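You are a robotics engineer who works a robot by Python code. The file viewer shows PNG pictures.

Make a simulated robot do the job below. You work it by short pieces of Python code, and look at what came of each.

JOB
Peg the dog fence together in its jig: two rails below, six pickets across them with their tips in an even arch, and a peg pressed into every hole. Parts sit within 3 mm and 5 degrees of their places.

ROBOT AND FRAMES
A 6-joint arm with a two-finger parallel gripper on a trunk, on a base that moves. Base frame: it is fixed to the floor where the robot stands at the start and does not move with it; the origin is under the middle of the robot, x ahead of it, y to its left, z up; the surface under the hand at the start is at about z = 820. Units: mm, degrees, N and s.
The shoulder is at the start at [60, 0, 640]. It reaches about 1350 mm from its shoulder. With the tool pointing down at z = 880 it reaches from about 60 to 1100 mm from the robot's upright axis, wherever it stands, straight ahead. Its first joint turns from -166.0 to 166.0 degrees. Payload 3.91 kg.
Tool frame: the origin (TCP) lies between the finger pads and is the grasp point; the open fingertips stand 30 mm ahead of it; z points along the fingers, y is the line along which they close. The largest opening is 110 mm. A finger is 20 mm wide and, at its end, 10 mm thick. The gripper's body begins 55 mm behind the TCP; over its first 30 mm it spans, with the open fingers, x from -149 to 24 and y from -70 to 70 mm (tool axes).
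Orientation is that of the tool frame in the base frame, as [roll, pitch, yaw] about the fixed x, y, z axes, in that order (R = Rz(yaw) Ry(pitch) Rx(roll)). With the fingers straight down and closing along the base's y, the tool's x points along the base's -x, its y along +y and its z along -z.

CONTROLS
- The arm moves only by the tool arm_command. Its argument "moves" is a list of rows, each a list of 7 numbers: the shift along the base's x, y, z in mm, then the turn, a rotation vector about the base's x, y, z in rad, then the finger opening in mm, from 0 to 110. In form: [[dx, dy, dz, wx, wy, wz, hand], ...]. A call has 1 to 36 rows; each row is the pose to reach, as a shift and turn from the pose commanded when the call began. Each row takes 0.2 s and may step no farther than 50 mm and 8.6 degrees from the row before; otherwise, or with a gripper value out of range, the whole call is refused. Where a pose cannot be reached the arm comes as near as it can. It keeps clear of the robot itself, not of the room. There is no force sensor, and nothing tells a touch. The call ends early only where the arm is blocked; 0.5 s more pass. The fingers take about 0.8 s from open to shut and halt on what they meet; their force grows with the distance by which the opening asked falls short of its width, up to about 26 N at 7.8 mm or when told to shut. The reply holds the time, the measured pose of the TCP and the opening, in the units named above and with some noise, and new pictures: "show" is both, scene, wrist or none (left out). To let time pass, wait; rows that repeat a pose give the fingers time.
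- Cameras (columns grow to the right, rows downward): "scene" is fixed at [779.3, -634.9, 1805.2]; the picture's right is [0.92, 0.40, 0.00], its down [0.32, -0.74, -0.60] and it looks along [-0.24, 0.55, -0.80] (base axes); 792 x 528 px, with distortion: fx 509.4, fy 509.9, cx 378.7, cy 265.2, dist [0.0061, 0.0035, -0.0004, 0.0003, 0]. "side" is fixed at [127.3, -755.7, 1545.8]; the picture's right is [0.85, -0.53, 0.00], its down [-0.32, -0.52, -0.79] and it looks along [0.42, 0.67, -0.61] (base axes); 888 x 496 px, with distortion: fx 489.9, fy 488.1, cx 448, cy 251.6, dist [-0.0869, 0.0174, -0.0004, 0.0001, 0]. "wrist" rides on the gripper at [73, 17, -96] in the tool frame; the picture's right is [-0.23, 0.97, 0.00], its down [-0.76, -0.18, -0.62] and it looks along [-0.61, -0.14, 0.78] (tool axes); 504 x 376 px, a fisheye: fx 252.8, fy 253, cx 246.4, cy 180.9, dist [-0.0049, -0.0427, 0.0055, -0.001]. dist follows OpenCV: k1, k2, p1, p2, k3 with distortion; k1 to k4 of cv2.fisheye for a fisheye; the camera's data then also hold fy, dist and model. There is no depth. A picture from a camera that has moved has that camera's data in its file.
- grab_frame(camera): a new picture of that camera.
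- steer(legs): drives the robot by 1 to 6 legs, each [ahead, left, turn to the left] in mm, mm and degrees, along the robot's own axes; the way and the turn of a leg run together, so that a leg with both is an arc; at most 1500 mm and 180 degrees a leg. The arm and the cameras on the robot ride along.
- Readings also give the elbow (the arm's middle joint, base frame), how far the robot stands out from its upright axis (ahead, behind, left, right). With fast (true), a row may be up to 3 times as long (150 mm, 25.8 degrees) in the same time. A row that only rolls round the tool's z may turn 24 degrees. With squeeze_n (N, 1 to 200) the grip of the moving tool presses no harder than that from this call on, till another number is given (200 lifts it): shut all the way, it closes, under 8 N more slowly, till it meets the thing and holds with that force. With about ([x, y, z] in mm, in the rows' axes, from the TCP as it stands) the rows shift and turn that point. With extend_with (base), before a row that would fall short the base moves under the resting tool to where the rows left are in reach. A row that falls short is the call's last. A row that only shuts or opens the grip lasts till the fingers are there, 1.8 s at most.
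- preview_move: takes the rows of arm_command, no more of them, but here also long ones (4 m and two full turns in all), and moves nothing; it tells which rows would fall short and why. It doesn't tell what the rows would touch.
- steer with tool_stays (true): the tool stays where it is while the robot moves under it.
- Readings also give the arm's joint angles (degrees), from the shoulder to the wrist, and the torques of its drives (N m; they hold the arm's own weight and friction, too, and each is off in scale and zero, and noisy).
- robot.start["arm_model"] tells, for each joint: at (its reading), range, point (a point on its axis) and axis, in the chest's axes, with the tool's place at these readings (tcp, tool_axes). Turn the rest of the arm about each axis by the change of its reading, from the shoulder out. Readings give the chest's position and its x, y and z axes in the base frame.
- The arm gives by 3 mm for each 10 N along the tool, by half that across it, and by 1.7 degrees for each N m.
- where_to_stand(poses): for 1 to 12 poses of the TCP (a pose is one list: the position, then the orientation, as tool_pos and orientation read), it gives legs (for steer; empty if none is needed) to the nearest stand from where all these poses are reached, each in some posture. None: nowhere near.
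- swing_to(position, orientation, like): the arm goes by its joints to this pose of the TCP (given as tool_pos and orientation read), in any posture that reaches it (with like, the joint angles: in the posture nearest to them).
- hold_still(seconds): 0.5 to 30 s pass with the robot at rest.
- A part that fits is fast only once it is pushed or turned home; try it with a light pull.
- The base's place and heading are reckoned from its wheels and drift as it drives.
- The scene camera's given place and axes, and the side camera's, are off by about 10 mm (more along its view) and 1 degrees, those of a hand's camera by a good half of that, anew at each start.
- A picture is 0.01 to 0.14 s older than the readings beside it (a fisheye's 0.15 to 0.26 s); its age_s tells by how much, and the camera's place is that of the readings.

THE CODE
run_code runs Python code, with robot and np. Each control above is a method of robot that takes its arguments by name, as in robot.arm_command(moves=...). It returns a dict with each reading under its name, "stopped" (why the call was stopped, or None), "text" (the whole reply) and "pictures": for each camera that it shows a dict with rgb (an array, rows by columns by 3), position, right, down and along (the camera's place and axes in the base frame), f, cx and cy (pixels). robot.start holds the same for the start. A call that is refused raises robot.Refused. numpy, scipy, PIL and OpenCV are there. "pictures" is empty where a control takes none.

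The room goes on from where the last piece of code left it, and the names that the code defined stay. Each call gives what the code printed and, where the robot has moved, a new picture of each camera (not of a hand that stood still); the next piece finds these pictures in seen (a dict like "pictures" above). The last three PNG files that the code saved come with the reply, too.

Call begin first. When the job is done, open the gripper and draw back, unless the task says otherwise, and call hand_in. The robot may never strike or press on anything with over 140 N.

Request:
begin()

```text
The code runs in /workdir/runs/start0.
time_s: 0.0
tool_pos: [439.4, 399.0, 1142.9]
orientation: [-179.8, 0.0, -180.0]
finger_gap: 110.0
joint angles: [-46.5, -3.4, 0.0, 86.1, 0.0, 97.2, 46.5]
joint torques: [-2.17, -24.56, -0.21, -20.08, 0.1, -0.41, 0.28]
elbow: [68.5, 7.5, 1236.2]
robot x, y, heading: [-1.6, -3.4, 0.2]
stands out: [591.0, 305.0, 469.0, 305.0]
chest position: [62.1, 1.5, 639.0]
chest axes: [[1.0, 0.0, -0.0022], [0.0, 1.0, -0.0013], [0.0022, 0.0013, 1.0]]
at 0 s; pictures: scene, wrist, side
```

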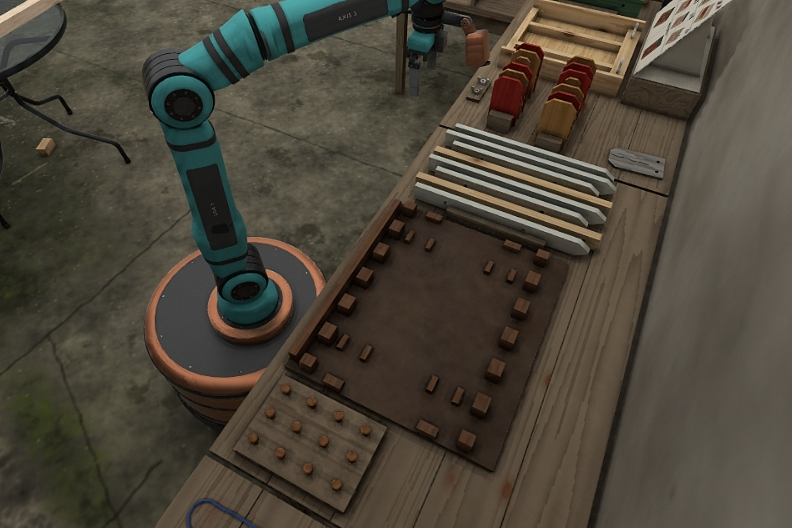

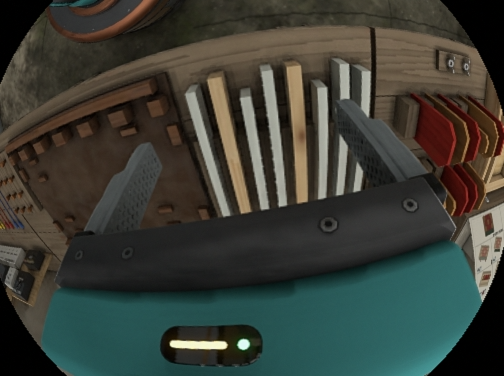

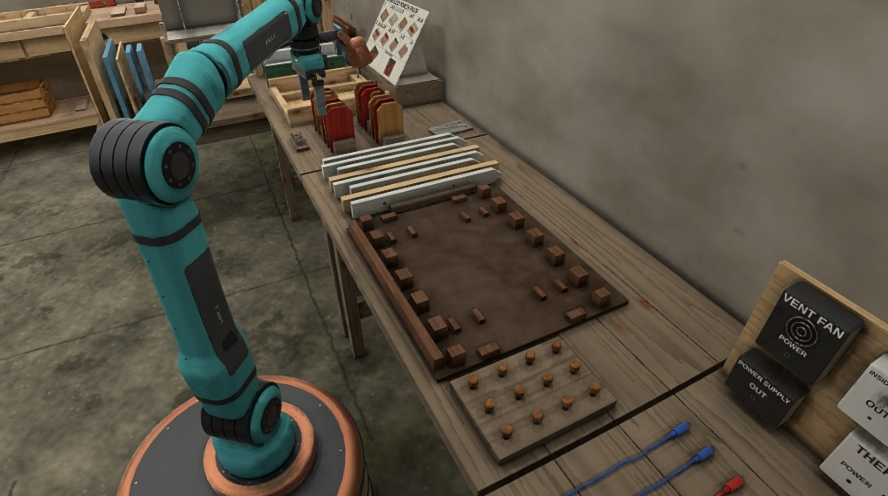

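```python
import cv2, json
from PIL import Image
print(robot.start.keys())
print(robot.start['text'])
print(robot.start['arm_model'])
P=robot.start['pictures']
for k,v in P.items():
    print(k,{a:(b if a!='rgb' else b.shape) for a,b in v.items()})
def crop(img,x0,y0,x1,y1,s,name):
    im=Image.fromarray(img[y0:y1,x0:x1]).resize((int((x1-x0)*s),int((y1-y0)*s)),Image.LANCZOS); im.save(name)
crop(P['scene']['rgb'],220,100,660,528,2.8,'a.png')
crop(P['side']['rgb'],300,110,660,480,3.2,'b.png')
```

```text
dict_keys(['stopped', 'text', 'time_s', 'tool_pos', 'orientation', 'finger_gap', 'joint angles', 'joint torques', 'elbow', 'robot x, y, heading', 'stands out', 'chest position', 'chest axes', 'pictures', 'arm_model'])
time_s: 0.0
tool_pos: [439.4, 399.0, 1142.9]
orientation: [-179.8, 0.0, -180.0]
finger_gap: 110.0
joint angles: [-46.5, -3.4, 0.0, 86.1, 0.0, 97.2, 46.5]
joint torques: [-2.17, -24.56, -0.21, -20.08, 0.1, -0.41, 0.28]
elbow: [68.5, 7.5, 1236.2]
robot x, y, heading: [-1.6, -3.4, 0.2]
stands out: [591.0, 305.0, 469.0, 305.0]
chest position: [62.1, 1.5, 639.0]
chest axes: [[1.0, 0.0, -0.0022], [0.0, 1.0, -0.0013], [0.0022, 0.0013, 1.0]]
{'at': [-46.5, -3.37, 0.0, 86.07, -0.05, 97.23, 46.49], 'range': [[-164.0, 164.0], [-84.0, 118.0], [0.0, 0.0], [2.0, 147.0], [-164.0, 164.0], [-115.0, 115.0], [-172.0, 172.0]], 'point': [[-1.1, -0.6, -149.3], [-1.4, -0.8, 0.7], [-9.0, -8.6, 178.2], [5.1, 6.7, 595.2], [120.5, 128.3, 663.7], [374.4, 396.0, 711.8], [374.7, 396.1, 641.8]], 'axis': [[0.0022, 0.0013, -1.0], [-0.7254, 0.6883, -0.0007], [0.0, 0.0, 0.0], [-0.7254, 0.6883, -0.0007], [0.6825, 0.7194, 0.1293], [-0.7254, 0.6884, -0.0015], [0.0035, 0.0015, -1.0]], 'slides': [False, False, False, False, False, False, False], 'tcp': [375.2, 396.3, 506.8], 'tool_axes': [[-1.0, -0.0001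, -0.0035], [-0.0001, 1.0, 0.0015], [0.0035, 0.0015, -1.0]]}
scene {'position': array([ 779.3, -634.9, 1805.2]), 'right': array([0.9164, 0.4002, 0.    ]), 'down': array([ 0.3214, -0.7359, -0.5959]), 'along': array([-0.2385,  0.5461, -0.8031]), 'f': 509.4, 'cx': 378.7, 'cy': 265.2, 'fy': 509.9, 'dist': array([ 0.0061,  0.0035, -0.0004,  0.0003,  0.    ]), 'model': 'radial', 'age_s': 0.087, 'rgb': (528, 792, 3)}
wrist {'position': array([ 367.7,  416.4, 1239.4]), 'right': array([ 2.273e-01,  9.739e-01, -7.000e-04]), 'down': array([ 0.7624, -0.1775,  0.6223]), 'along': array([ 0.6058, -0.142 , -0.7828]), 'f': 252.8, 'cx': 246.4, 'cy': 180.9, 'fy': 253.0, 'dist': array([-0.0049, -0.0427,  0.0055, -0.001 ]), 'model': 'fisheye', 'age_s': 0.225, 'rgb': (376, 504, 3)}
side {'position': array([ 127.3, -755.7, 1545.8]), 'right': array([ 0.8502, -0.5264,  0.    ]), 'down': array([-0.3208, -0.5181, -0.7929]), 'along': array([ 0.4174,  0.6741, -0.6094]), 'f': 489.9, 'cx': 448.0, 'cy': 251.6, 'fy': 488.1, 'dist': array([-0.0869,  0.0174, -0.0004,  0.0001,  0.    ]), 'model': 'radial', 'age_s': 0.106, 'rgb': (496, 888, 3)}
at 0 s; pictures: a.png, b.png
```

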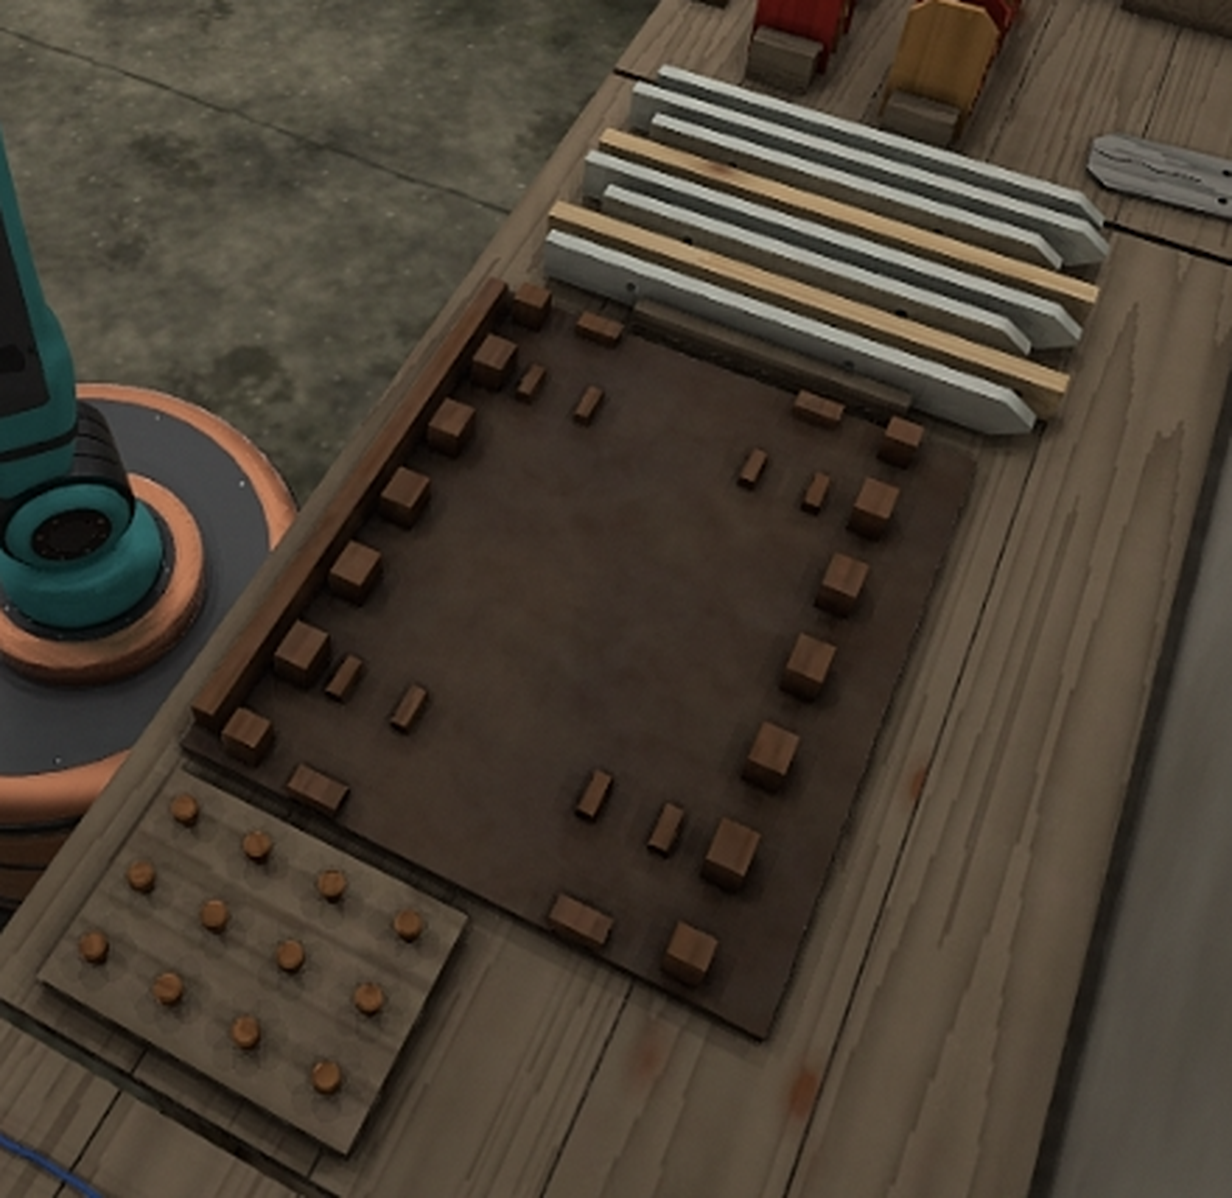

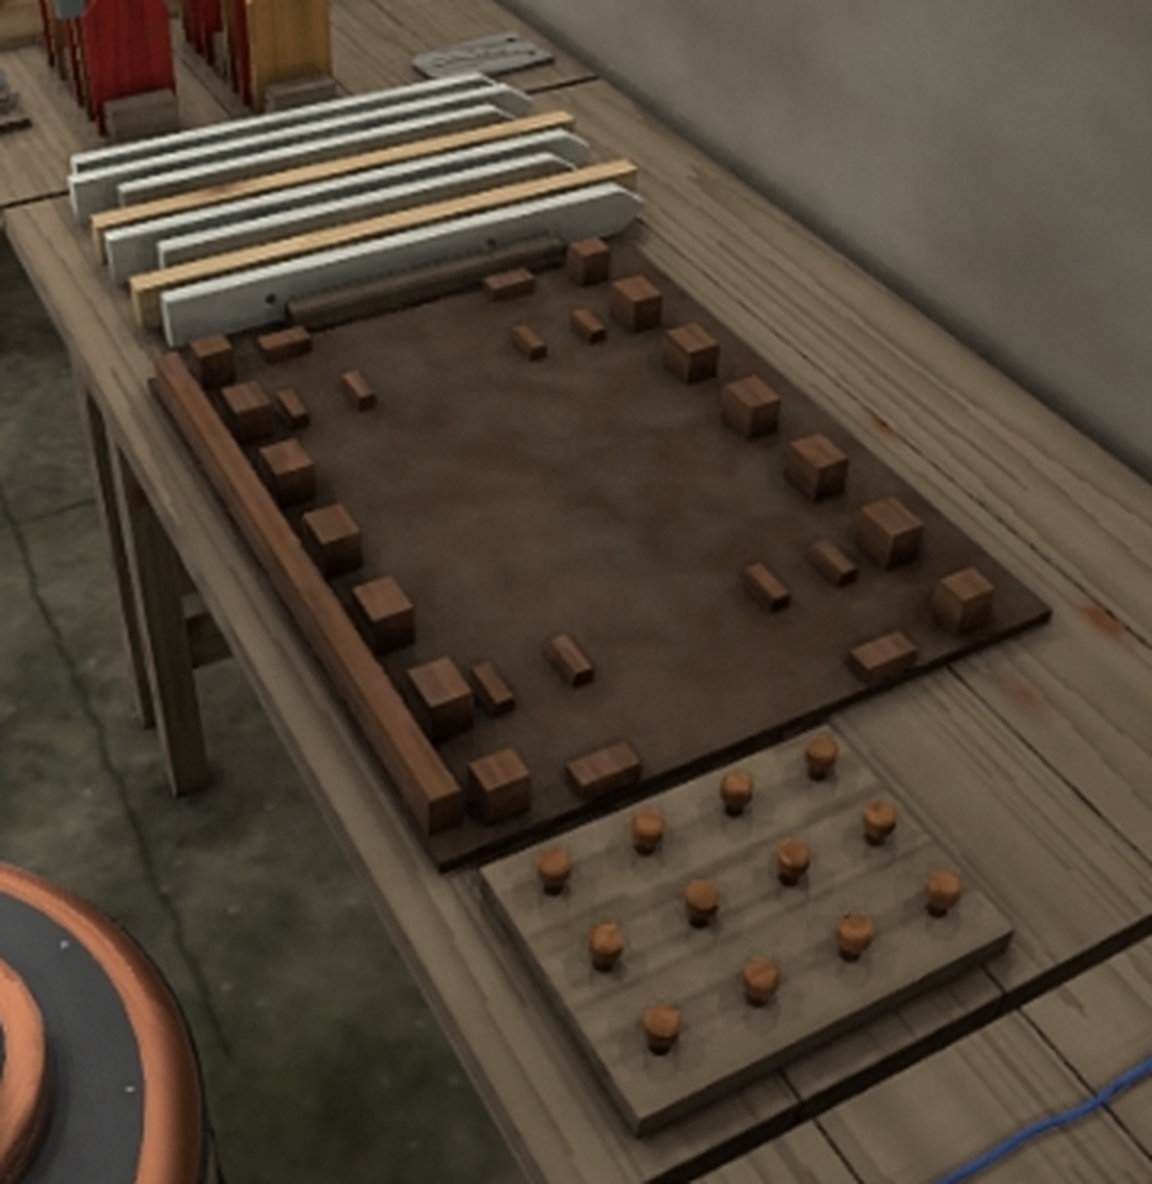

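```python
from scipy.spatial.transform import Rotation as Rot
from scipy.optimize import least_squares
def camR(c): return np.array([c['right'],c['down'],c['along']])
def proj(c,X):
    X=np.atleast_2d(np.array(X,float)); q=(X-c['position'])@camR(c).T
    d=c['dist']
    if c['model']=='fisheye':
        r=np.hypot(q[:,0],q[:,1]); th=np.arctan2(r,q[:,2]); td=th*(1+d[0]*th**2+d[1]*th**4+d[2]*th**6+d[3]*th**8)
        x=q[:,0]/np.maximum(r,1e-9)*td; y=q[:,1]/np.maximum(r,1e-9)*td
    else:
        a=q[:,0]/q[:,2]; b=q[:,1]/q[:,2]; r2=a*a+b*b; k=1+d[0]*r2+d[1]*r2**2+d[4]*r2**3
        x=a*k+2*d[2]*a*b+d[3]*(r2+2*a*a); y=b*k+d[2]*(r2+2*b*b)+2*d[3]*a*b
    return np.c_[c['f']*x+c['cx'],c['fy']*y+c['cy']]
def ray(c,uv):
    uv=np.atleast_2d(np.array(uv,float)); x=(uv[:,0]-c['cx'])/c['f']; y=(uv[:,1]-c['cy'])/c['fy']; d=c['dist']
    if c['model']=='fisheye':
        td=np.hypot(x,y); th=td.copy()
        for _ in range(30):
            f=th*(1+d[0]*th**2+d[1]*th**4+d[2]*th**6+d[3]*th**8)-td
            g=1+3*d[0]*th**2+5*d[1]*th**4+7*d[2]*th**6+9*d[3]*th**8
            th=th-f/g
        s=np.sin(th)/np.maximum(td,1e-9); v=np.c_[x*s,y*s,np.cos(th)]
    else:
        a=x.copy();b=y.copy()
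        for _ in range(30):
            r2=a*a+b*b; k=1+d[0]*r2+d[1]*r2**2+d[4]*r2**3
            a=(x-2*d[2]*a*b-d[3]*(r2+2*a*a))/k; b=(y-d[2]*(r2+2*b*b)-2*d[3]*a*b)/k
        v=np.c_[a,b,np.ones_like(a)]; v/=np.linalg.norm(v,axis=1)[:,None]
    return v@camR(c)
def onz(c,uv,z):
    v=ray(c,uv); t=(z-c['position'][2])/v[:,2]; return c['position']+v*t[:,None]
def tri(obs):
    A=np.zeros((3,3));b=np.zeros(3);rs=[]
    for c,uv in obs:
        v=ray(c,uv)[0]; M=np.eye(3)-np.outer(v,v); A+=M; b+=M@c['position']; rs.append((M,c['position']))
    X=np.linalg.solve(A,b); return X,[float(np.linalg.norm(M@(X-p))) for M,p in rs]
np.set_printoptions(precision=2,suppress=True,linewidth=160)
sa=lambda u,v:((u+.5)/2.8-.5+220,(v+.5)/2.8-.5+100)
sb=lambda u,v:((u+.5)/3.2-.5+300,(v+.5)/3.2-.5+110)
prs={'jig corner ++-':((764,1037),(1051,611)),'jig c near':((182,745),(443,862)),'peg0':((184,807),(554,862)),'peg3':((408,923),(821,748)),'peg8':((93,945),(662,1022)),'peg11':((326,1076),(943,884)),
'blk far -y':((692,945),(964,585)),'blk far +y':((903,433),(588,249)),'blk near -y':((247,727),(499,767)),'blk near +y':((533,296),(212,345)),
'p1 foot top':((547,238),(168,303)),'p1 tip':((1032,425),(642,205)),'p1 hole1':((631,287),(272,299)),'p1 hole2':((848,364),(491,242)),'r1 near':((550,213),(138,289)),'r1 far':((1064,391),(636,170)),
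'p8 foot':((660,72),(75,163)),'sb1':((345,673),(492,680)),'sb2':((409,703),(570,652)),'sb3':((594,790),(765,580)),'sb4':((667,823),(832,556))}
for k,(a,b) in prs.items():
    X,e=tri([(P['scene'],sa(*a)),(P['side'],sb(*b))]); print(k,X,np.round(e,1))
```

```text
jig corner ++- [ 868.77 -309.08  816.01] [3. 3.]
jig c near [ 408.03 -278.22  821.89] [7.3 7.3]
peg0 [ 446.05 -331.42  855.15] [6.7 6.7]
peg3 [ 625.24 -343.42  853.1 ] [5.5 5.5]
peg8 [ 438.15 -439.23  851.14] [6.5 6.5]
peg11 [ 617.8  -451.78  850.46] [5.4 5.4]
blk far -y [ 805.19 -281.25  848.74] [3.7 3.7]
blk far +y [836.1  197.18 857.86] [4. 4.]
blk near -y [ 457.03 -258.98  855.12] [6.9 6.9]
blk near +y [493.08 216.81 864.04] [6.8 6.8]
p1 foot top [482.2  278.42 874.91] [5.4 5.4]
p1 tip [936.2  255.17 847.94] [1.5 1.5]
p1 hole1 [569.2  270.41 854.2 ] [5.5 5.5]
p1 hole2 [774.87 257.72 853.6 ] [4.1 4.1]
r1 near [471.27 314.39 872.12] [6.4 6.4]
r1 far [951.62 286.9  865.83] [1.7 1.7]
p8 foot [502.09 543.37 879.62] [6.7 6.7]
sb1 [ 498.98 -183.9   838.9 ] [6. 6.]
sb2 [ 554.46 -187.82  838.33] [5.3 5.3]
sb3 [ 706.19 -197.58  835.99] [4.3 4.3]
sb4 [ 762.87 -200.63  834.39] [3.2 3.2]
at 0 s; pictures: none, as the robot has not moved
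```

```python
import time, pickle
def RofO(o): return Rot.from_euler('xyz',o,degrees=True).as_matrix()
rs=[robot.hold_still(seconds=0.5) for i in range(5)]
for r in rs: print(r['tool_pos'],r['orientation'],r['finger_gap'],r['joint torques'],r['robot x, y, heading'],r['chest position'])
print(rs[-1]['text'])
g=robot.grab_frame(camera='wrist'); print(g.keys(), g['text'])
R0=np.diag([-1.,1,-1])
class S: pass
st=S(); st.p=np.mean([r['tool_pos'] for r in rs],0); st.R=Rot.from_matrix([RofO(r['orientation']) for r in rs]).mean().as_matrix(); st.g=110
def rows_to(p,R,g,step=45,astep=7.5,p0=None,Rs=None):
    p0=st.p if p0 is None else p0; Rs=st.R if Rs is None else Rs
    w=Rot.from_matrix(R@Rs.T).as_rotvec(); n=int(max(1,np.ceil(np.linalg.norm(p-p0)/step),np.ceil(np.degrees(np.linalg.norm(w))/astep)))
    return [(p0+(p-p0)*i/n,Rot.from_rotvec(w*i/n).as_matrix()@Rs,g) for i in range(1,n+1)]
def send(way,**kw):
    r=None
    for k in range(0,len(way),36):
        ch=way[k:k+36]
        rows=[[*map(float,p-st.p),*map(float,Rot.from_matrix(R@st.R.T).as_rotvec()),float(g)] for p,R,g in ch]
        r=robot.arm_command(moves=rows,**kw); st.last=r
        if r['stopped']:
            print('STOPPED',r['text']); st.p=np.array(r['tool_pos']); st.R=RofO(r['orientation']); st.g=ch[-1][2]; raise RuntimeError('stopped')
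        st.p,st.R,st.g=ch[-1]
    return r
def go(p=None,R=None,g=None,step=45,astep=7.5,hold=0,**kw):
    p=st.p if p is None else np.array(p,float); R=st.R if R is None else R; g=st.g if g is None else g
    way=rows_to(p,R,g,step,astep); way+=[way[-1]]*hold
    return send(way,**kw)
def rep(r=None):
    r=r or st.last
    print('t',r['time_s'],'pos',r['tool_pos'],'err',np.array(r['tool_pos'])-st.p,'aerr',np.degrees(Rot.from_matrix(RofO(r['orientation'])@st.R.T).as_rotvec()),'gap',r['finger_gap'],'q',r['joint angles'],'tq',r['joint torques'])
def Rz(a): return Rot.from_euler('z',a,degrees=True).as_matrix()
def Ry(a): return Rot.from_euler('y',a,degrees=True).as_matrix()
def Rx(a): return Rot.from_euler('x',a,degrees=True).as_matrix()
r=go([600,0,1060],R0); rep()
print(r['text'])
```

```text
[441.2, 399.4, 1143.4] [-179.8, -0.1, -180.0] 110.0 [-2.85, -25.32, -0.36, -20.35, 0.1, -0.4, 0.3] [-1.6, -3.4, 0.2] [62.1, 1.5, 639.0]
[440.9, 399.1, 1142.9] [-179.8, -0.1, -180.0] 110.0 [-2.43, -24.53, -0.23, -20.0, 0.15, -0.48, 0.23] [-1.6, -3.4, 0.2] [62.1, 1.5, 639.0]
[440.9, 399.1, 1142.9] [-179.8, -0.1, -180.0] 110.0 [-2.29, -24.65, -0.33, -20.09, 0.15, -0.42, 0.25] [-1.6, -3.4, 0.2] [62.1, 1.5, 639.0]
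[440.9, 399.1, 1142.9] [-179.8, -0.1, -180.0] 110.0 [-2.46, -24.7, -0.46, -20.08, 0.1, -0.41, 0.28] [-1.6, -3.4, 0.2] [62.1, 1.5, 639.0]
[440.9, 399.1, 1142.9] [-179.8, -0.1, -180.0] 110.0 [-2.24, -24.64, -0.33, -20.03, 0.06, -0.42, 0.26] [-1.6, -3.4, 0.2] [62.1, 1.5, 639.0]
time_s: 2.5
tool_pos: [440.9, 399.1, 1142.9]
orientation: [-179.8, -0.1, -180.0]
finger_gap: 110.0
joint angles: [-46.5, -3.3, 0.0, 86.0, 0.0, 97.3, 46.5]
joint torques: [-2.24, -24.64, -0.33, -20.03, 0.06, -0.42, 0.26]
elbow: [69.4, 12.9, 1232.7]
robot x, y, heading: [-1.6, -3.4, 0.2]
stands out: [591.0, 305.0, 469.0, 305.0]
chest position: [62.1, 1.5, 639.0]
chest axes: [[1.0, 0.0, -0.0022], [0.0, 1.0, -0.0013], [0.0022, 0.0013, 1.0]]
dict_keys(['stopped', 'text', 'taken', 'pictures']) taken
t 5.7 pos [597.0, -1.7, 1059.7] err [-3.  -1.7 -0.3] aerr [-0.2  0.1  0. ] gap 110.0 q [0.2, -5.9, 0.0, 97.4, -0.1, 88.5, -0.2] tq [-2.76, -22.34, -0.22, -20.74, 0.17, -0.43, 0.31]
time_s: 5.7
tool_pos: [597.0, -1.7, 1059.7]
orientation: [-179.8, -0.1, -180.0]
finger_gap: 110.0
joint angles: [0.2, -5.9, 0.0, 97.4, -0.1, 88.5, -0.2]
joint torques: [-2.76, -22.34, -0.22, -20.74, 0.17, -0.43, 0.31]
elbow: [43.9, -2.2, 1236.9]
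joints allow a turn about the tool's z of: [170.0, -170.0]
robot x, y, heading: [-1.6, -3.4, 0.2]
stands out: [746.0, 305.0, 305.0, 305.0]
chest position: [61.0, -0.7, 639.3]
chest axes: [[1.0, -0.0001, -0.0025], [0.0001, 1.0, 0.0], [0.0025, 0.0, 1.0]]
at 6 s; pictures: scene, wrist, side
```

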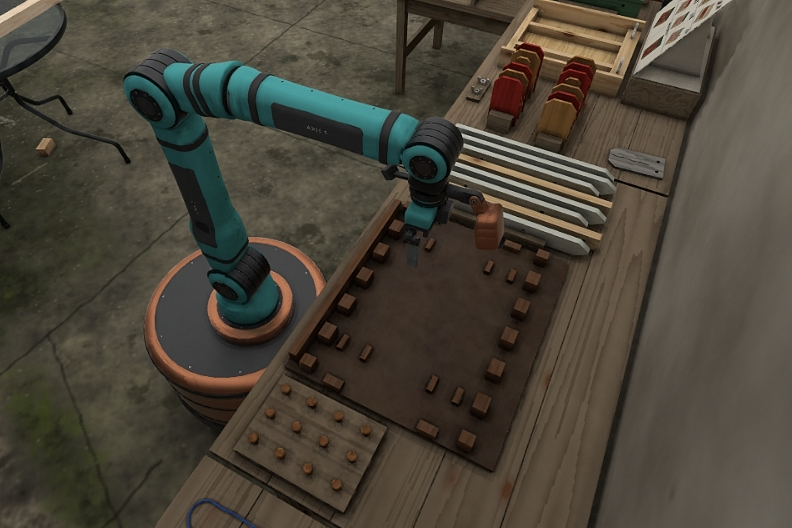

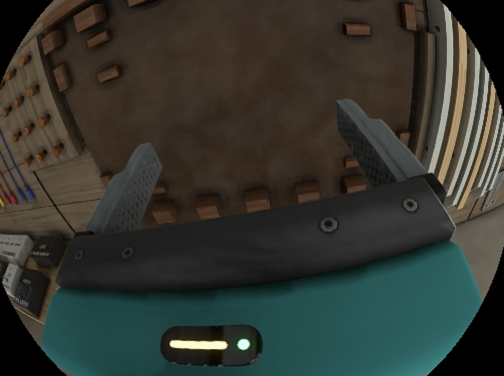

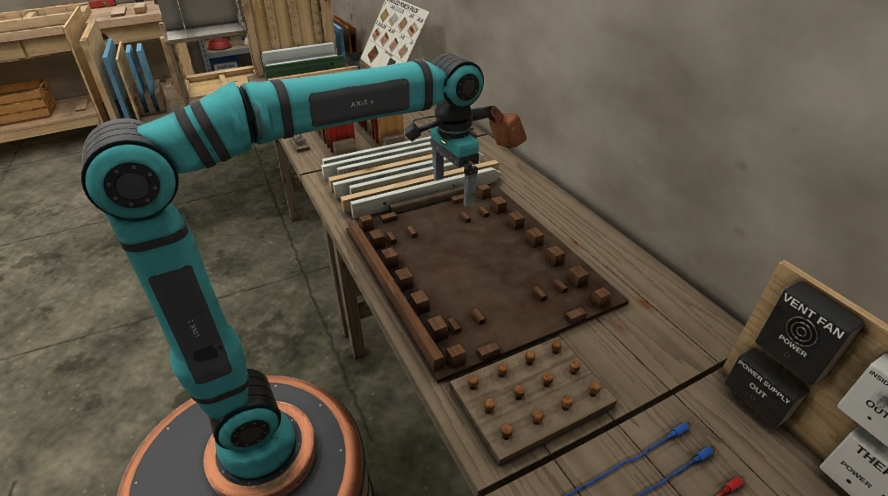

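```python
DB=[]
def snap(tag='',wait=0.5):
    r=robot.hold_still(seconds=wait); st.last=r
    c=robot.grab_frame(camera='wrist')['pictures']['wrist']
    d=dict(tag=tag,c=c,p=np.array(r['tool_pos']),R=RofO(r['orientation']),cp=st.p.copy(),cR=st.R.copy(),q=r['joint angles'],gap=r['finger_gap'],tq=r['joint torques'],chest=r['chest position'],cax=r['chest axes'])
    DB.append(d); return d
def montage(imgs,name,cols=3,s=1.0):
    h,w=imgs[0].shape[:2]; rows=(len(imgs)+cols-1)//cols
    M=np.zeros((rows*h,cols*w,3),np.uint8)
    for i,im in enumerate(imgs): M[i//cols*h:i//cols*h+h,i%cols*w:i%cols*w+w]=im
    im=Image.fromarray(M); 
    if s!=1: im=im.resize((int(M.shape[1]*s),int(M.shape[0]*s)),Image.LANCZOS)
    im.save(name)
poses=[([600,0,1060],R0),([600,-200,1060],R0),([580,-380,1020],R0),([750,-200,1060],R0),([780,0,1060],R0),([750,200,1060],R0),([800,400,1060],R0),([560,400,1060],R0),([560,200,1060],R0)]
for p,R in poses:
    go(p,R); d=snap('sv'); rep()
montage([d['c']['rgb'] for d in DB],'a.png')
```

```text
t 6.4 pos [597.0, -1.6, 1059.8] err [-3.  -1.6 -0.2] aerr [-0.2  0.1  0. ] gap 110.0 q [0.2, -5.9, 0.0, 97.4, -0.1, 88.5, -0.2] tq [-2.28, -22.19, -0.44, -20.53, 0.24, -0.5, 0.27]
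t 8.6 pos [595.0, -201.5, 1061.0] err [-5.  -1.5  1. ] aerr [-0.1  0.1  0. ] gap 110.0 q [20.5, -2.4, 0.0, 93.7, 0.0, 88.6, -20.5] tq [-2.48, -26.51, -0.44, -20.62, 0.25, -0.54, 0.3]
t 11.5 pos [577.2, -379.8, 1019.2] err [-2.8  0.2 -0.8] aerr [ 0.4  0.1 -0. ] gap 110.0 q [36.4, 4.2, 0.0, 90.7, 0.2, 85.1, -36.4] tq [-2.15, -33.56, -0.42, -20.65, 0.3, -0.47, 0.26]
t 13.7 pos [748.8, -204.4, 1060.4] err [-1.2 -4.4  0.4] aerr [ 0.3  0.1 -0. ] gap 110.0 q [16.6, 11.9, 0.0, 76.8, 0.2, 91.2, -16.6] tq [-2.25, -42.18, -0.16, -20.37, 0.29, -0.53, 0.27]
t 16.1 pos [778.3, 0.2, 1060.9] err [-1.7  0.2  0.9] aerr [ 0.2  0.1 -0. ] gap 110.0 q [0.1, 12.0, 0.0, 76.7, 0.2, 91.2, 0.0] tq [-2.3, -42.2, -0.49, -20.66, 0.18, -0.5, 0.27]
t 18.8 pos [747.1, 199.4, 1062.5] err [-2.9 -0.6  2.5] aerr [ 0.2  0.1 -0. ] gap 110.0 q [-16.1, 11.7, 0.0, 76.8, 0.2, 91.3, 16.1] tq [-2.49, -41.45, -0.37, -20.49, 0.18, -0.49, 0.3]
t 20.9 pos [800.1, 396.4, 1059.1] err [ 0.1 -3.6 -0.9] aerr [ 0.1  0.1 -0. ] gap 110.0 q [-28.2, 25.4, 0.0, 57.6, 0.2, 96.8, 28.2] tq [-2.15, -55.91, -0.35, -19.88, 0.17, -0.49, 0.26]
t 23.2 pos [558.4, 400.9, 1061.7] err [-1.6  0.9  1.7] aerr [ 0.2  0.1 -0. ] gap 110.0 q [-38.8, 4.1, 0.0, 86.4, 0.2, 89.3, 38.8] tq [-2.36, -33.06, -0.34, -20.77, 0.13, -0.43, 0.25]
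t 25.4 pos [559.3, 197.8, 1058.7] err [-0.7 -2.2 -1.3] aerr [ 0.2  0.1 -0.1] gap 110.0 q [-21.6, -5.8, 0.0, 97.3, 0.2, 88.4, 21.6] tq [-2.49, -21.78, -0.34, -20.75, 0.15, -0.48, 0.28]
at 25 s; pictures: scene, wrist, side, a.png
```

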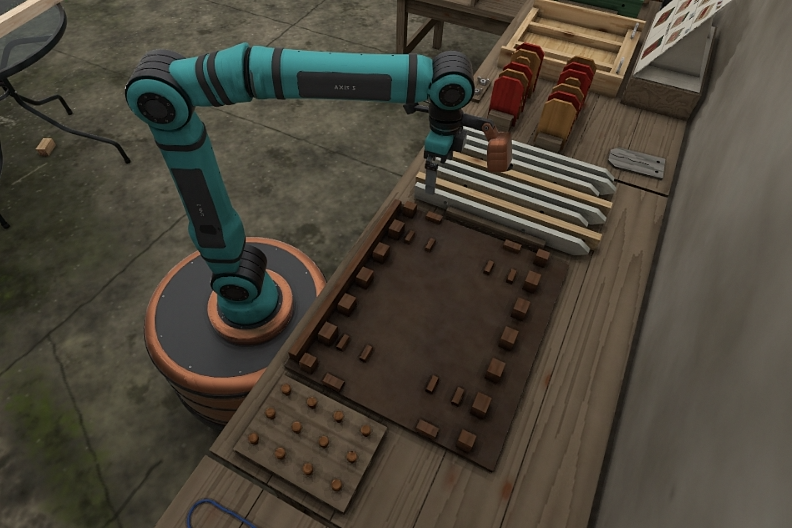

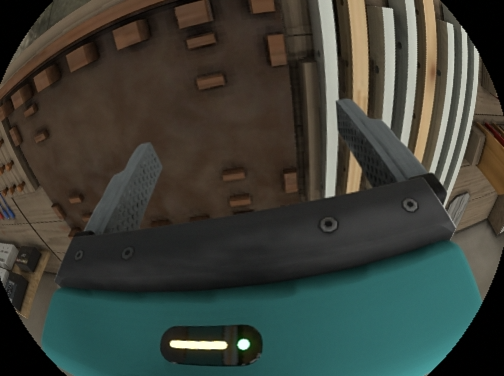

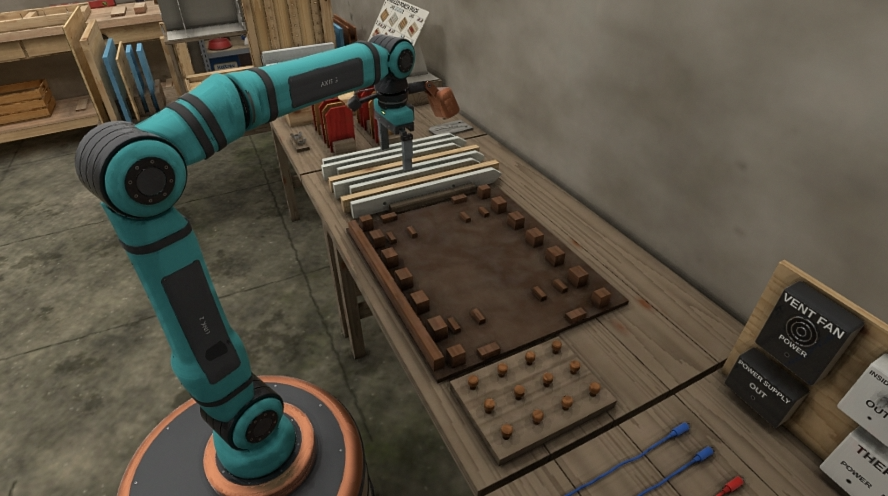

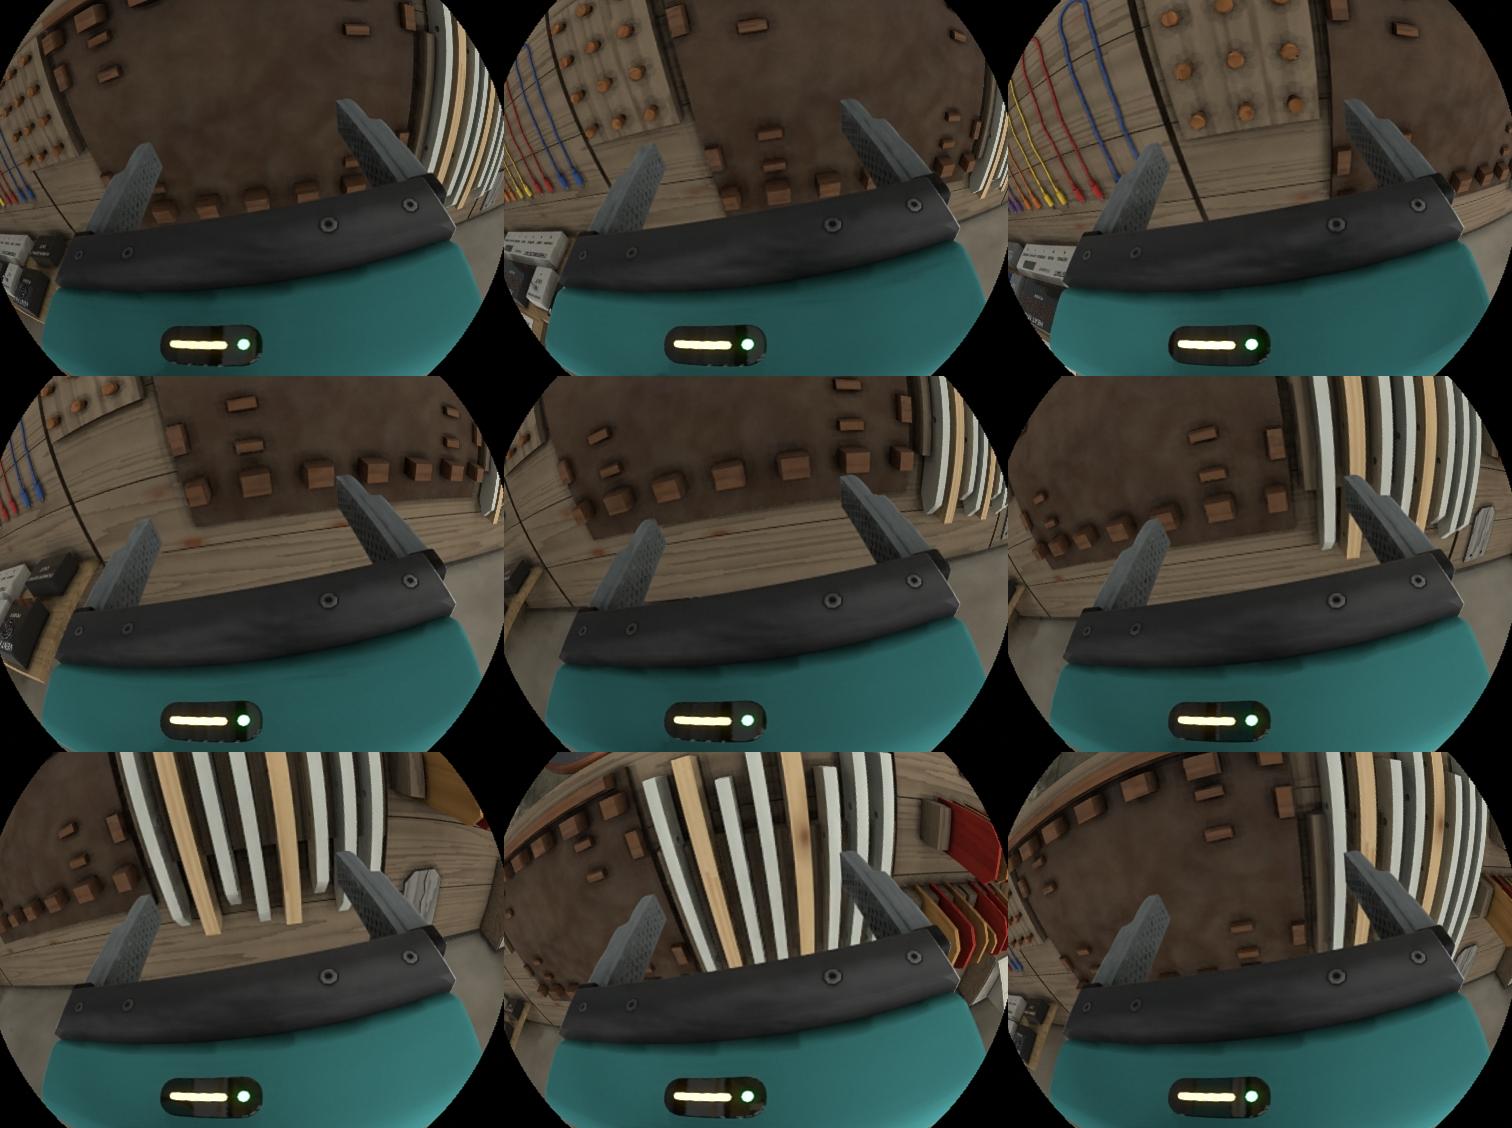

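```python
n0=len(DB)
poses=[([600,0,1000],R0),([560,-250,980],R0),([540,-380,960],R0),([600,-380,960],R0),([620,-350,980],Ry(20)@R0),([540,-400,980],Rx(-20)@R0),([540,-340,980],Rx(20)@R0),
([560,-340,970],Rz(45)@R0),([540,-320,970],Rz(88)@R0),([600,-220,970],Rz(88)@R0),([580,-380,980],Rz(0)@R0),([560,-400,980],Rz(-45)@R0),([540,-400,980],Rz(-88)@R0),([620,-300,980],Rz(-88)@R0),([620,-200,980],Ry(15)@R0)]
for p,R in poses:
    go(p,R); d=snap('cal'); rep()
montage([d['c']['rgb'] for d in DB[n0:]],'a.png',cols=4,s=0.8)
```

```text
t 28.0 pos [597.7, 0.0, 1000.2] err [-2.3  0.   0.2] aerr [ 0.2  0.1 -0.1] gap 110.0 q [0.1, -5.7, 0.0, 103.5, 0.2, 82.3, -0.1] tq [-2.25, -22.65, -0.35, -20.61, 0.31, -0.4, 0.26]
t 30.2 pos [556.4, -249.0, 981.7] err [-3.6  1.   1.7] aerr [0.4 0.  0.1] gap 110.0 q [26.7, -4.0, 0.0, 103.6, 0.2, 80.5, -26.8] tq [-2.7, -24.57, -0.39, -20.53, 0.23, -0.52, 0.3]
t 31.8 pos [536.7, -382.0, 961.1] err [-3.3 -2.   1.1] aerr [ 0.3  0.2 -0. ] gap 110.0 q [38.8, 1.6, 0.0, 99.7, 0.2, 78.7, -38.8] tq [-2.77, -31.01, -0.36, -20.4, 0.28, -0.51, 0.28]
t 33.2 pos [598.1, -379.8, 963.8] err [-1.9  0.2  3.8] aerr [ 0.3  0.2 -0. ] gap 110.0 q [35.3, 6.1, 0.0, 94.3, 0.2, 79.6, -35.4] tq [-1.98, -35.75, -0.43, -20.38, 0.33, -0.51, 0.23]
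t 34.8 pos [617.9, -351.6, 981.7] err [-2.1 -1.6  1.7] aerr [ 0.19  0.   -0.07] gap 110.0 q [29.3, 11.9, 0.0, 86.3, -9.5, 99.1, -29.3] tq [-1.96, -41.48, -0.32, -20.23, 0.1, -0.09, 0.28]
t 36.6 pos [536.6, -400.9, 980.6] err [-3.4 -0.9  0.6] aerr [ 0.3  0.1 -0. ] gap 110.0 q [34.9, -1.4, 0.0, 102.2, -17.3, 68.4, -30.0] tq [-2.42, -27.86, -0.26, -20.93, -0.11, -0.68, 0.31]
t 38.9 pos [537.6, -342.2, 980.1] err [-2.4 -2.2  0.1] aerr [0.2 0.  0.2] gap 110.0 q [40.9, 3.4, 0.0, 97.0, 15.2, 92.9, -42.2] tq [-2.42, -32.2, -0.42, -20.39, 0.59, -0.1, 0.24]
t 42.0 pos [558.1, -341.8, 971.3] err [-1.9 -1.8  1.3] aerr [ 0.35 -0.07  0.1 ] gap 110.0 q [34.6, 0.8, 0.0, 99.6, 0.3, 79.6, -79.8] tq [-2.42, -29.67, -0.44, -20.58, 0.36, -0.35, 0.25]
t 44.1 pos [536.3, -321.7, 970.0] err [-3.7 -1.7  0. ] aerr [ 0.31  0.39 -0.1 ] gap 110.0 q [34.1, -1.8, 0.0, 102.5, 0.1, 79.5, -121.9] tq [-2.13, -26.11, -0.24, -20.46, 0.33, -0.18, 0.33]
t 45.7 pos [596.7, -222.2, 971.8] err [-3.3 -2.2  1.8] aerr [ 0.31  0.39 -0.2 ] gap 110.0 q [22.4, -1.3, 0.0, 101.9, 0.2, 79.6, -110.3] tq [-1.97, -27.14, -0.39, -20.48, 0.42, -0.28, 0.23]
t 49.1 pos [579.2, -380.0, 981.0] err [-0.8  0.   1. ] aerr [ 0.3 -0.  -0.2] gap 110.0 q [36.4, 4.5, 0.0, 94.3, 0.2, 81.2, -36.3] tq [-2.47, -34.06, -0.27, -20.5, 0.2, -0.48, 0.23]
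t 51.4 pos [557.7, -401.2, 979.9] err [-2.3 -1.2 -0.1] aerr [ 0.35 -0.07 -0.1 ] gap 110.0 q [39.0, 4.1, 0.0, 95.0, 0.4, 80.9, 6.0] tq [-2.32, -33.33, -0.4, -20.81, 0.19, -0.48, 0.23]
t 53.5 pos [538.4, -400.3, 981.4] err [-1.6 -0.3  1.4] aerr [0.1 0.1 0.2] gap 110.0 q [40.0, 2.6, 0.0, 96.5, -0.1, 80.8, 47.8] tq [-2.46, -31.53, -0.56, -20.78, 0.1, -0.38, 0.23]
t 55.1 pos [617.9, -301.8, 981.4] err [-2.1 -1.8  1.4] aerr [0.1 0.1 0.3] gap 110.0 q [28.5, 3.6, 0.0, 95.5, 0.0, 80.9, 59.3] tq [-1.93, -33.04, -0.4, -20.5, 0.13, -0.42, 0.23]
t 58.5 pos [617.3, -199.8, 980.1] err [-2.7  0.2  0.1] aerr [ 0.39 -0.2   0.1 ] gap 110.0 q [18.3, 4.3, 0.0, 95.3, -4.3, 94.3, -18.2] tq [-2.32, -33.71, -0.4, -20.3, 0.16, -0.13, 0.31]
at 58 s; pictures: scene, wrist, side, a.png
```

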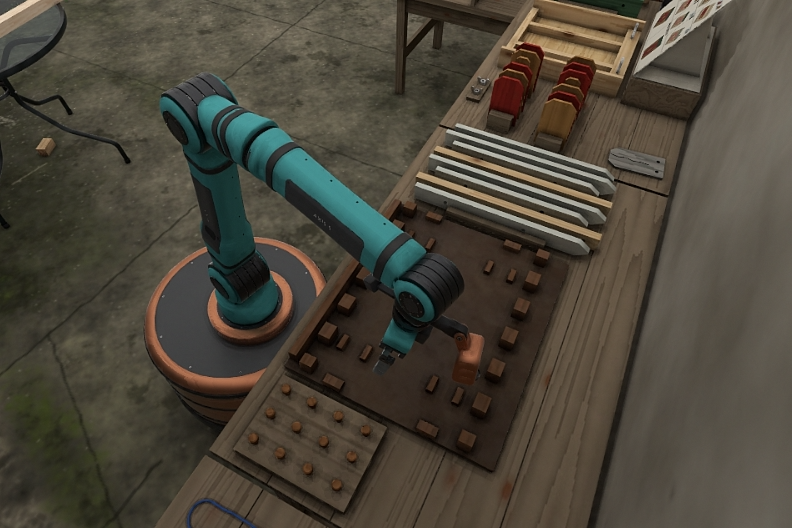

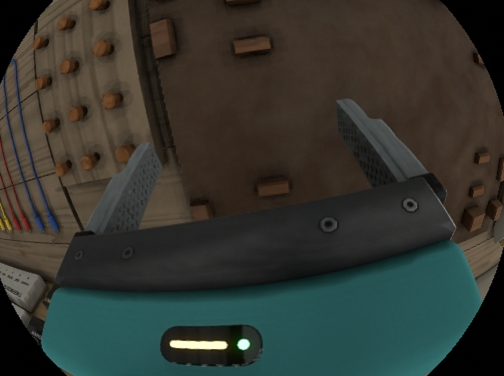

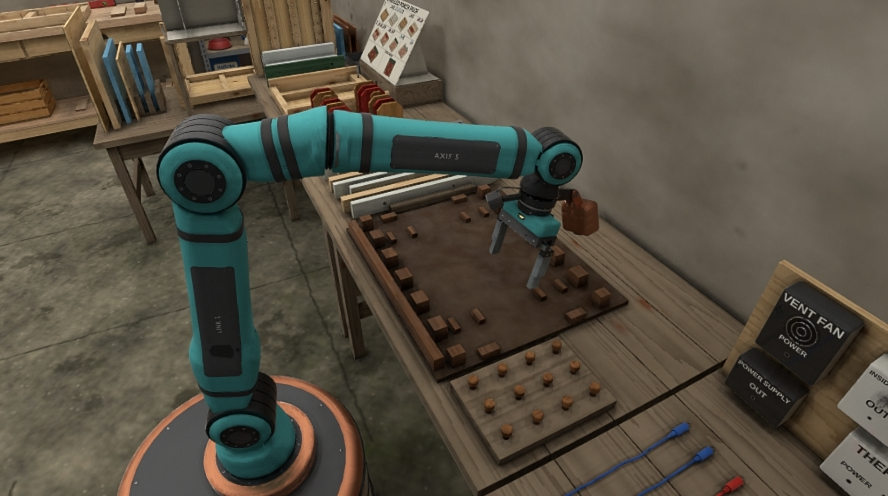

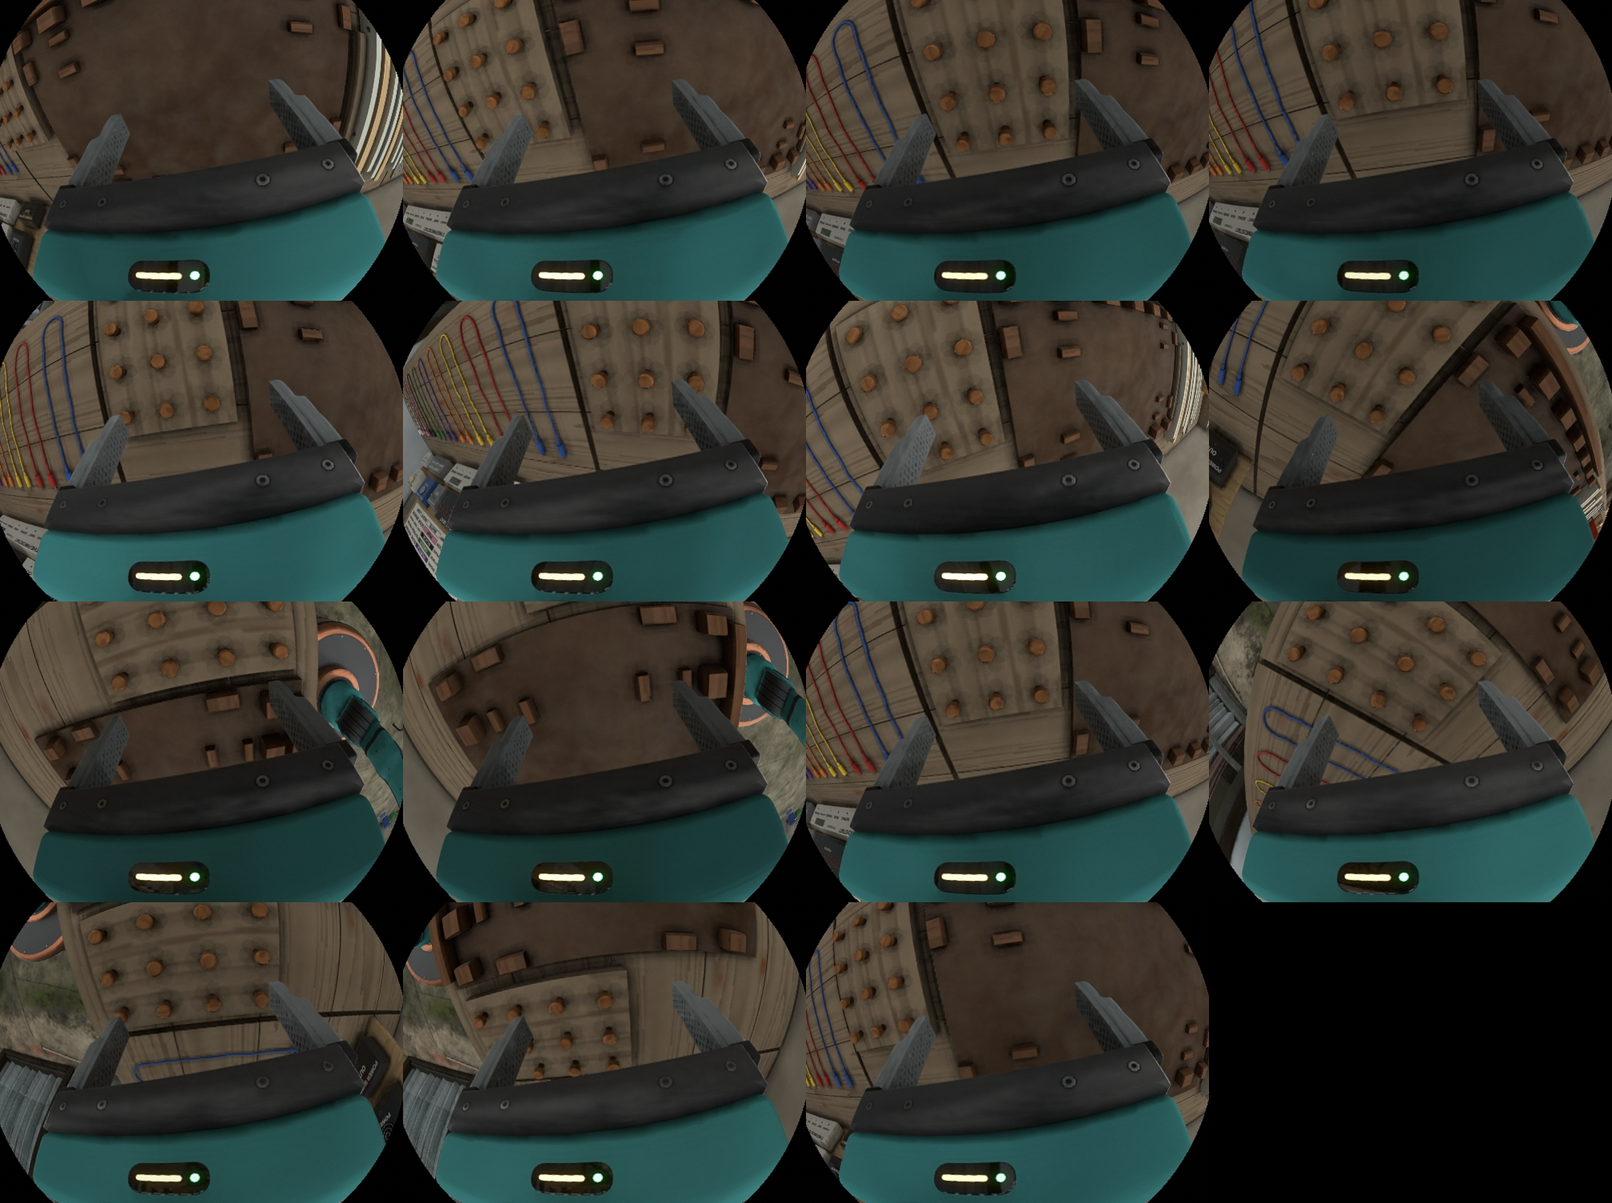

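```python
for d in DB[:6]:
    c=d['c']; print(d['R'].T@(c['position']-d['p']), (camR(c)@d['R']).ravel()*100)
ts=np.array([d['R'].T@(d['c']['position']-d['p']) for d in DB]); print(ts.mean(0),ts.std(0))
Rc0=Rot.from_matrix([ (camR(d['c'])@d['R']).T for d in DB]).mean().as_matrix() # cam->tool
tc0=ts.mean(0)
W0={k:v for k,v in DB[0]['c'].items() if k!='rgb'}
def mkcam(p,R,tc=None,Rc=None,rgb=None):
    tc=HE[0] if tc is None else tc; Rc=HE[1] if Rc is None else Rc
    M=(R@Rc).T; c=dict(W0); c.update(position=p+R@tc,right=M[0],down=M[1],along=M[2],rgb=rgb); return c
HE=(tc0,Rc0)
mask=np.zeros((376,504),np.uint8); cv2.circle(mask,(246,181),252,255,-1)
cv2.fillPoly(mask,[np.array([(0,376),(30,330),(50,270),(70,228),(82,225),(105,178),(122,165),(135,140),(152,137),(168,165),(148,222),(260,205),(366,183),(332,135),(330,95),(355,93),(372,113),(388,115),(428,168),(445,175),(462,235),(504,300),(504,376)])],0)
def ortho(c,z,x0,x1,y0,y1,res=1.0,msk=None,interp=cv2.INTER_CUBIC):
    # picture: columns = -y ... keep simple: col = x, row = -y
    xs=np.arange(x0,x1,res); ys=np.arange(y1,y0,-res); X,Y=np.meshgrid(xs,ys)
    uv=proj(c,np.c_[X.ravel(),Y.ravel(),np.full(X.size,z)]).astype(np.float32)
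    mx=uv[:,0].reshape(X.shape); my=uv[:,1].reshape(X.shape)
    im=cv2.remap(c['rgb'],mx,my,interp)
    m=cv2.remap(msk if msk is not None else np.full(c['rgb'].shape[:2],255,np.uint8),mx,my,cv2.INTER_NEAREST)
    return im,m
sift=cv2.SIFT_create(contrastThreshold=0.008,edgeThreshold=8)
def feats(d):
    c=mkcam(d['p'],d['R'],rgb=d['c']['rgb']); res=0.7
    x0,x1,y0,y1=380,1020,-650,650
    im,m=ortho(c,835,x0,x1,y0,y1,res,mask)
    xs=np.arange(x0,x1,res); ys=np.arange(y1,y0,-res); X,Y=np.meshgrid(xs,ys)
    m[np.hypot(X-c['position'][0],Y-c['position'][1])>1.25*(c['position'][2]-835)]=0
    m=cv2.erode(m,np.ones((9,9),np.uint8))
    g=cv2.cvtColor(im,cv2.COLOR_RGB2GRAY); g=np.clip(g.astype(float)*1.6,0,255).astype(np.uint8)
    kp,de=sift.detectAndCompute(g,m)
    w=np.array([[x0+k.pt[0]*res,y1-k.pt[1]*res,835] for k in kp]); sz=np.array([k.size*res for k in kp])
    ok=sz<22
    d['fw']=w[ok]; d['fuv']=proj(c,w[ok]); d['fd']=de[ok]; d['fs']=sz[ok]
for d in DB: feats(d)
print([len(d['fw']) for d in DB])
```

```text
[ 74.47  16.26 -96.13] [-22.57  97.42  -0.23 -76.21 -17.8  -62.25 -60.69 -13.88  78.25]
[ 72.97  16.33 -95.4 ] [-22.54  97.43  -0.24 -76.19 -17.78 -62.28 -60.72 -13.85  78.24]
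[ 73.17  17.47 -96.15] [-22.64  97.4    0.41 -76.25 -17.46 -62.3  -60.6  -14.42  78.23]
[ 74.27  17.1  -96.08] [-22.94  97.33   0.15 -76.1  -17.84 -62.37 -60.67 -14.42  78.17]
[ 72.17  15.74 -96.12] [-22.65  97.4   -0.13 -76.19 -17.8  -62.28 -60.68 -14.01  78.25]
[ 73.27  15.74 -97.22] [-22.61  97.41   0.07 -76.18 -17.63 -62.33 -60.72 -14.15  78.19]
[ 73.44  16.41 -96.16] [0.84 0.67 0.8 ]
[966, 1551, 1804, 1673, 1360, 1244, 1491, 1530, 1325, 548, 1287, 1364, 1289, 1598, 1305, 1720, 1466, 1237, 800, 1508, 1550, 1476, 1294, 994]
at 58 s; pictures: none, as the robot has not moved
```

```python
def campose(d):
    c=d['c']; R=camR(c).T@Rc0.T; u,s,vt=np.linalg.svd(R); R=u@vt; return c['position']-R@tc0,R
for d in DB:
    d['pc'],d['Rcm']=campose(d)
E1=np.array([d['p']-d['cp'] for d in DB]); E2=np.array([d['pc']-d['cp'] for d in DB])
print(E1.mean(0),E1.std(0),E2.mean(0),E2.std(0))
def match(DBs):
    pairs=[]
    for i in range(len(DBs)):
        for j in range(i+1,len(DBs)):
            a,b=DBs[i],DBs[j]
            if np.linalg.norm(a['p'][:2]-b['p'][:2])>450: continue
            D=np.linalg.norm(a['fw'][:,None,:2]-b['fw'][None,:,:2],axis=2)
            S_=np.sqrt(np.maximum(0,(a['fd']**2).sum(1)[:,None]+(b['fd']**2).sum(1)[None]-2*a['fd']@b['fd'].T))
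            S_[D>35]=1e4
            k=S_.argmin(1); s=np.sort(S_,1); kb=S_.argmin(0)
            ok=(s[:,0]<0.7*s[:,1])&(s[:,0]<230)&(kb[k]==np.arange(len(k)))
            ca=mkcam(a['pc'],a['Rcm']); cb=mkcam(b['pc'],b['Rcm'])
            for m in np.where(ok)[0]:
                if abs(np.log(a['fs'][m]/b['fs'][k[m]]))>0.3: continue
                X,e=tri([(ca,a['fuv'][m]),(cb,b['fuv'][k[m]])])
                if max(e)<5 and 795<X[2]<890: pairs.append((i,m,j,k[m]))
    return pairs
pairs=match(DB); print(len(pairs))
def tracks_of(pairs,DBs):
    par={}
    def key(i,m): return (i,tuple(np.round(DBs[i]['fuv'][m],2)))
    def f(x):
        while par.setdefault(x,x)!=x: par[x]=par[par[x]]; x=par[x]
        return x
    for i,m,j,n in pairs: par[f(key(i,m))]=f(key(j,n))
    T={}
    for x in list(par): T.setdefault(f(x),[]).append(x)
    return [t for t in T.values() if len(set(i for i,_ in t))==len(t)]
TR=tracks_of(pairs,DB); print(len(TR),np.bincount([len(t) for t in TR]))
print(np.bincount([i for t in TR if len(t)>=3 for i,_ in t]))
```

```text
[-2.34 -1.12  0.81] [1.1  1.32 1.12] [-2.67 -1.14  0.84] [1.15 1.11 0.98]
5500
1939 [   0    0 1227  331  159   97   47   36   17   14    6    2    3]
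[ 49 176 361 121  48  23   8   5  14  36 124 230 265 242 164 170 162  83  38 335 152  90  58  74]
at 58 s; pictures: none, as the robot has not moved
```

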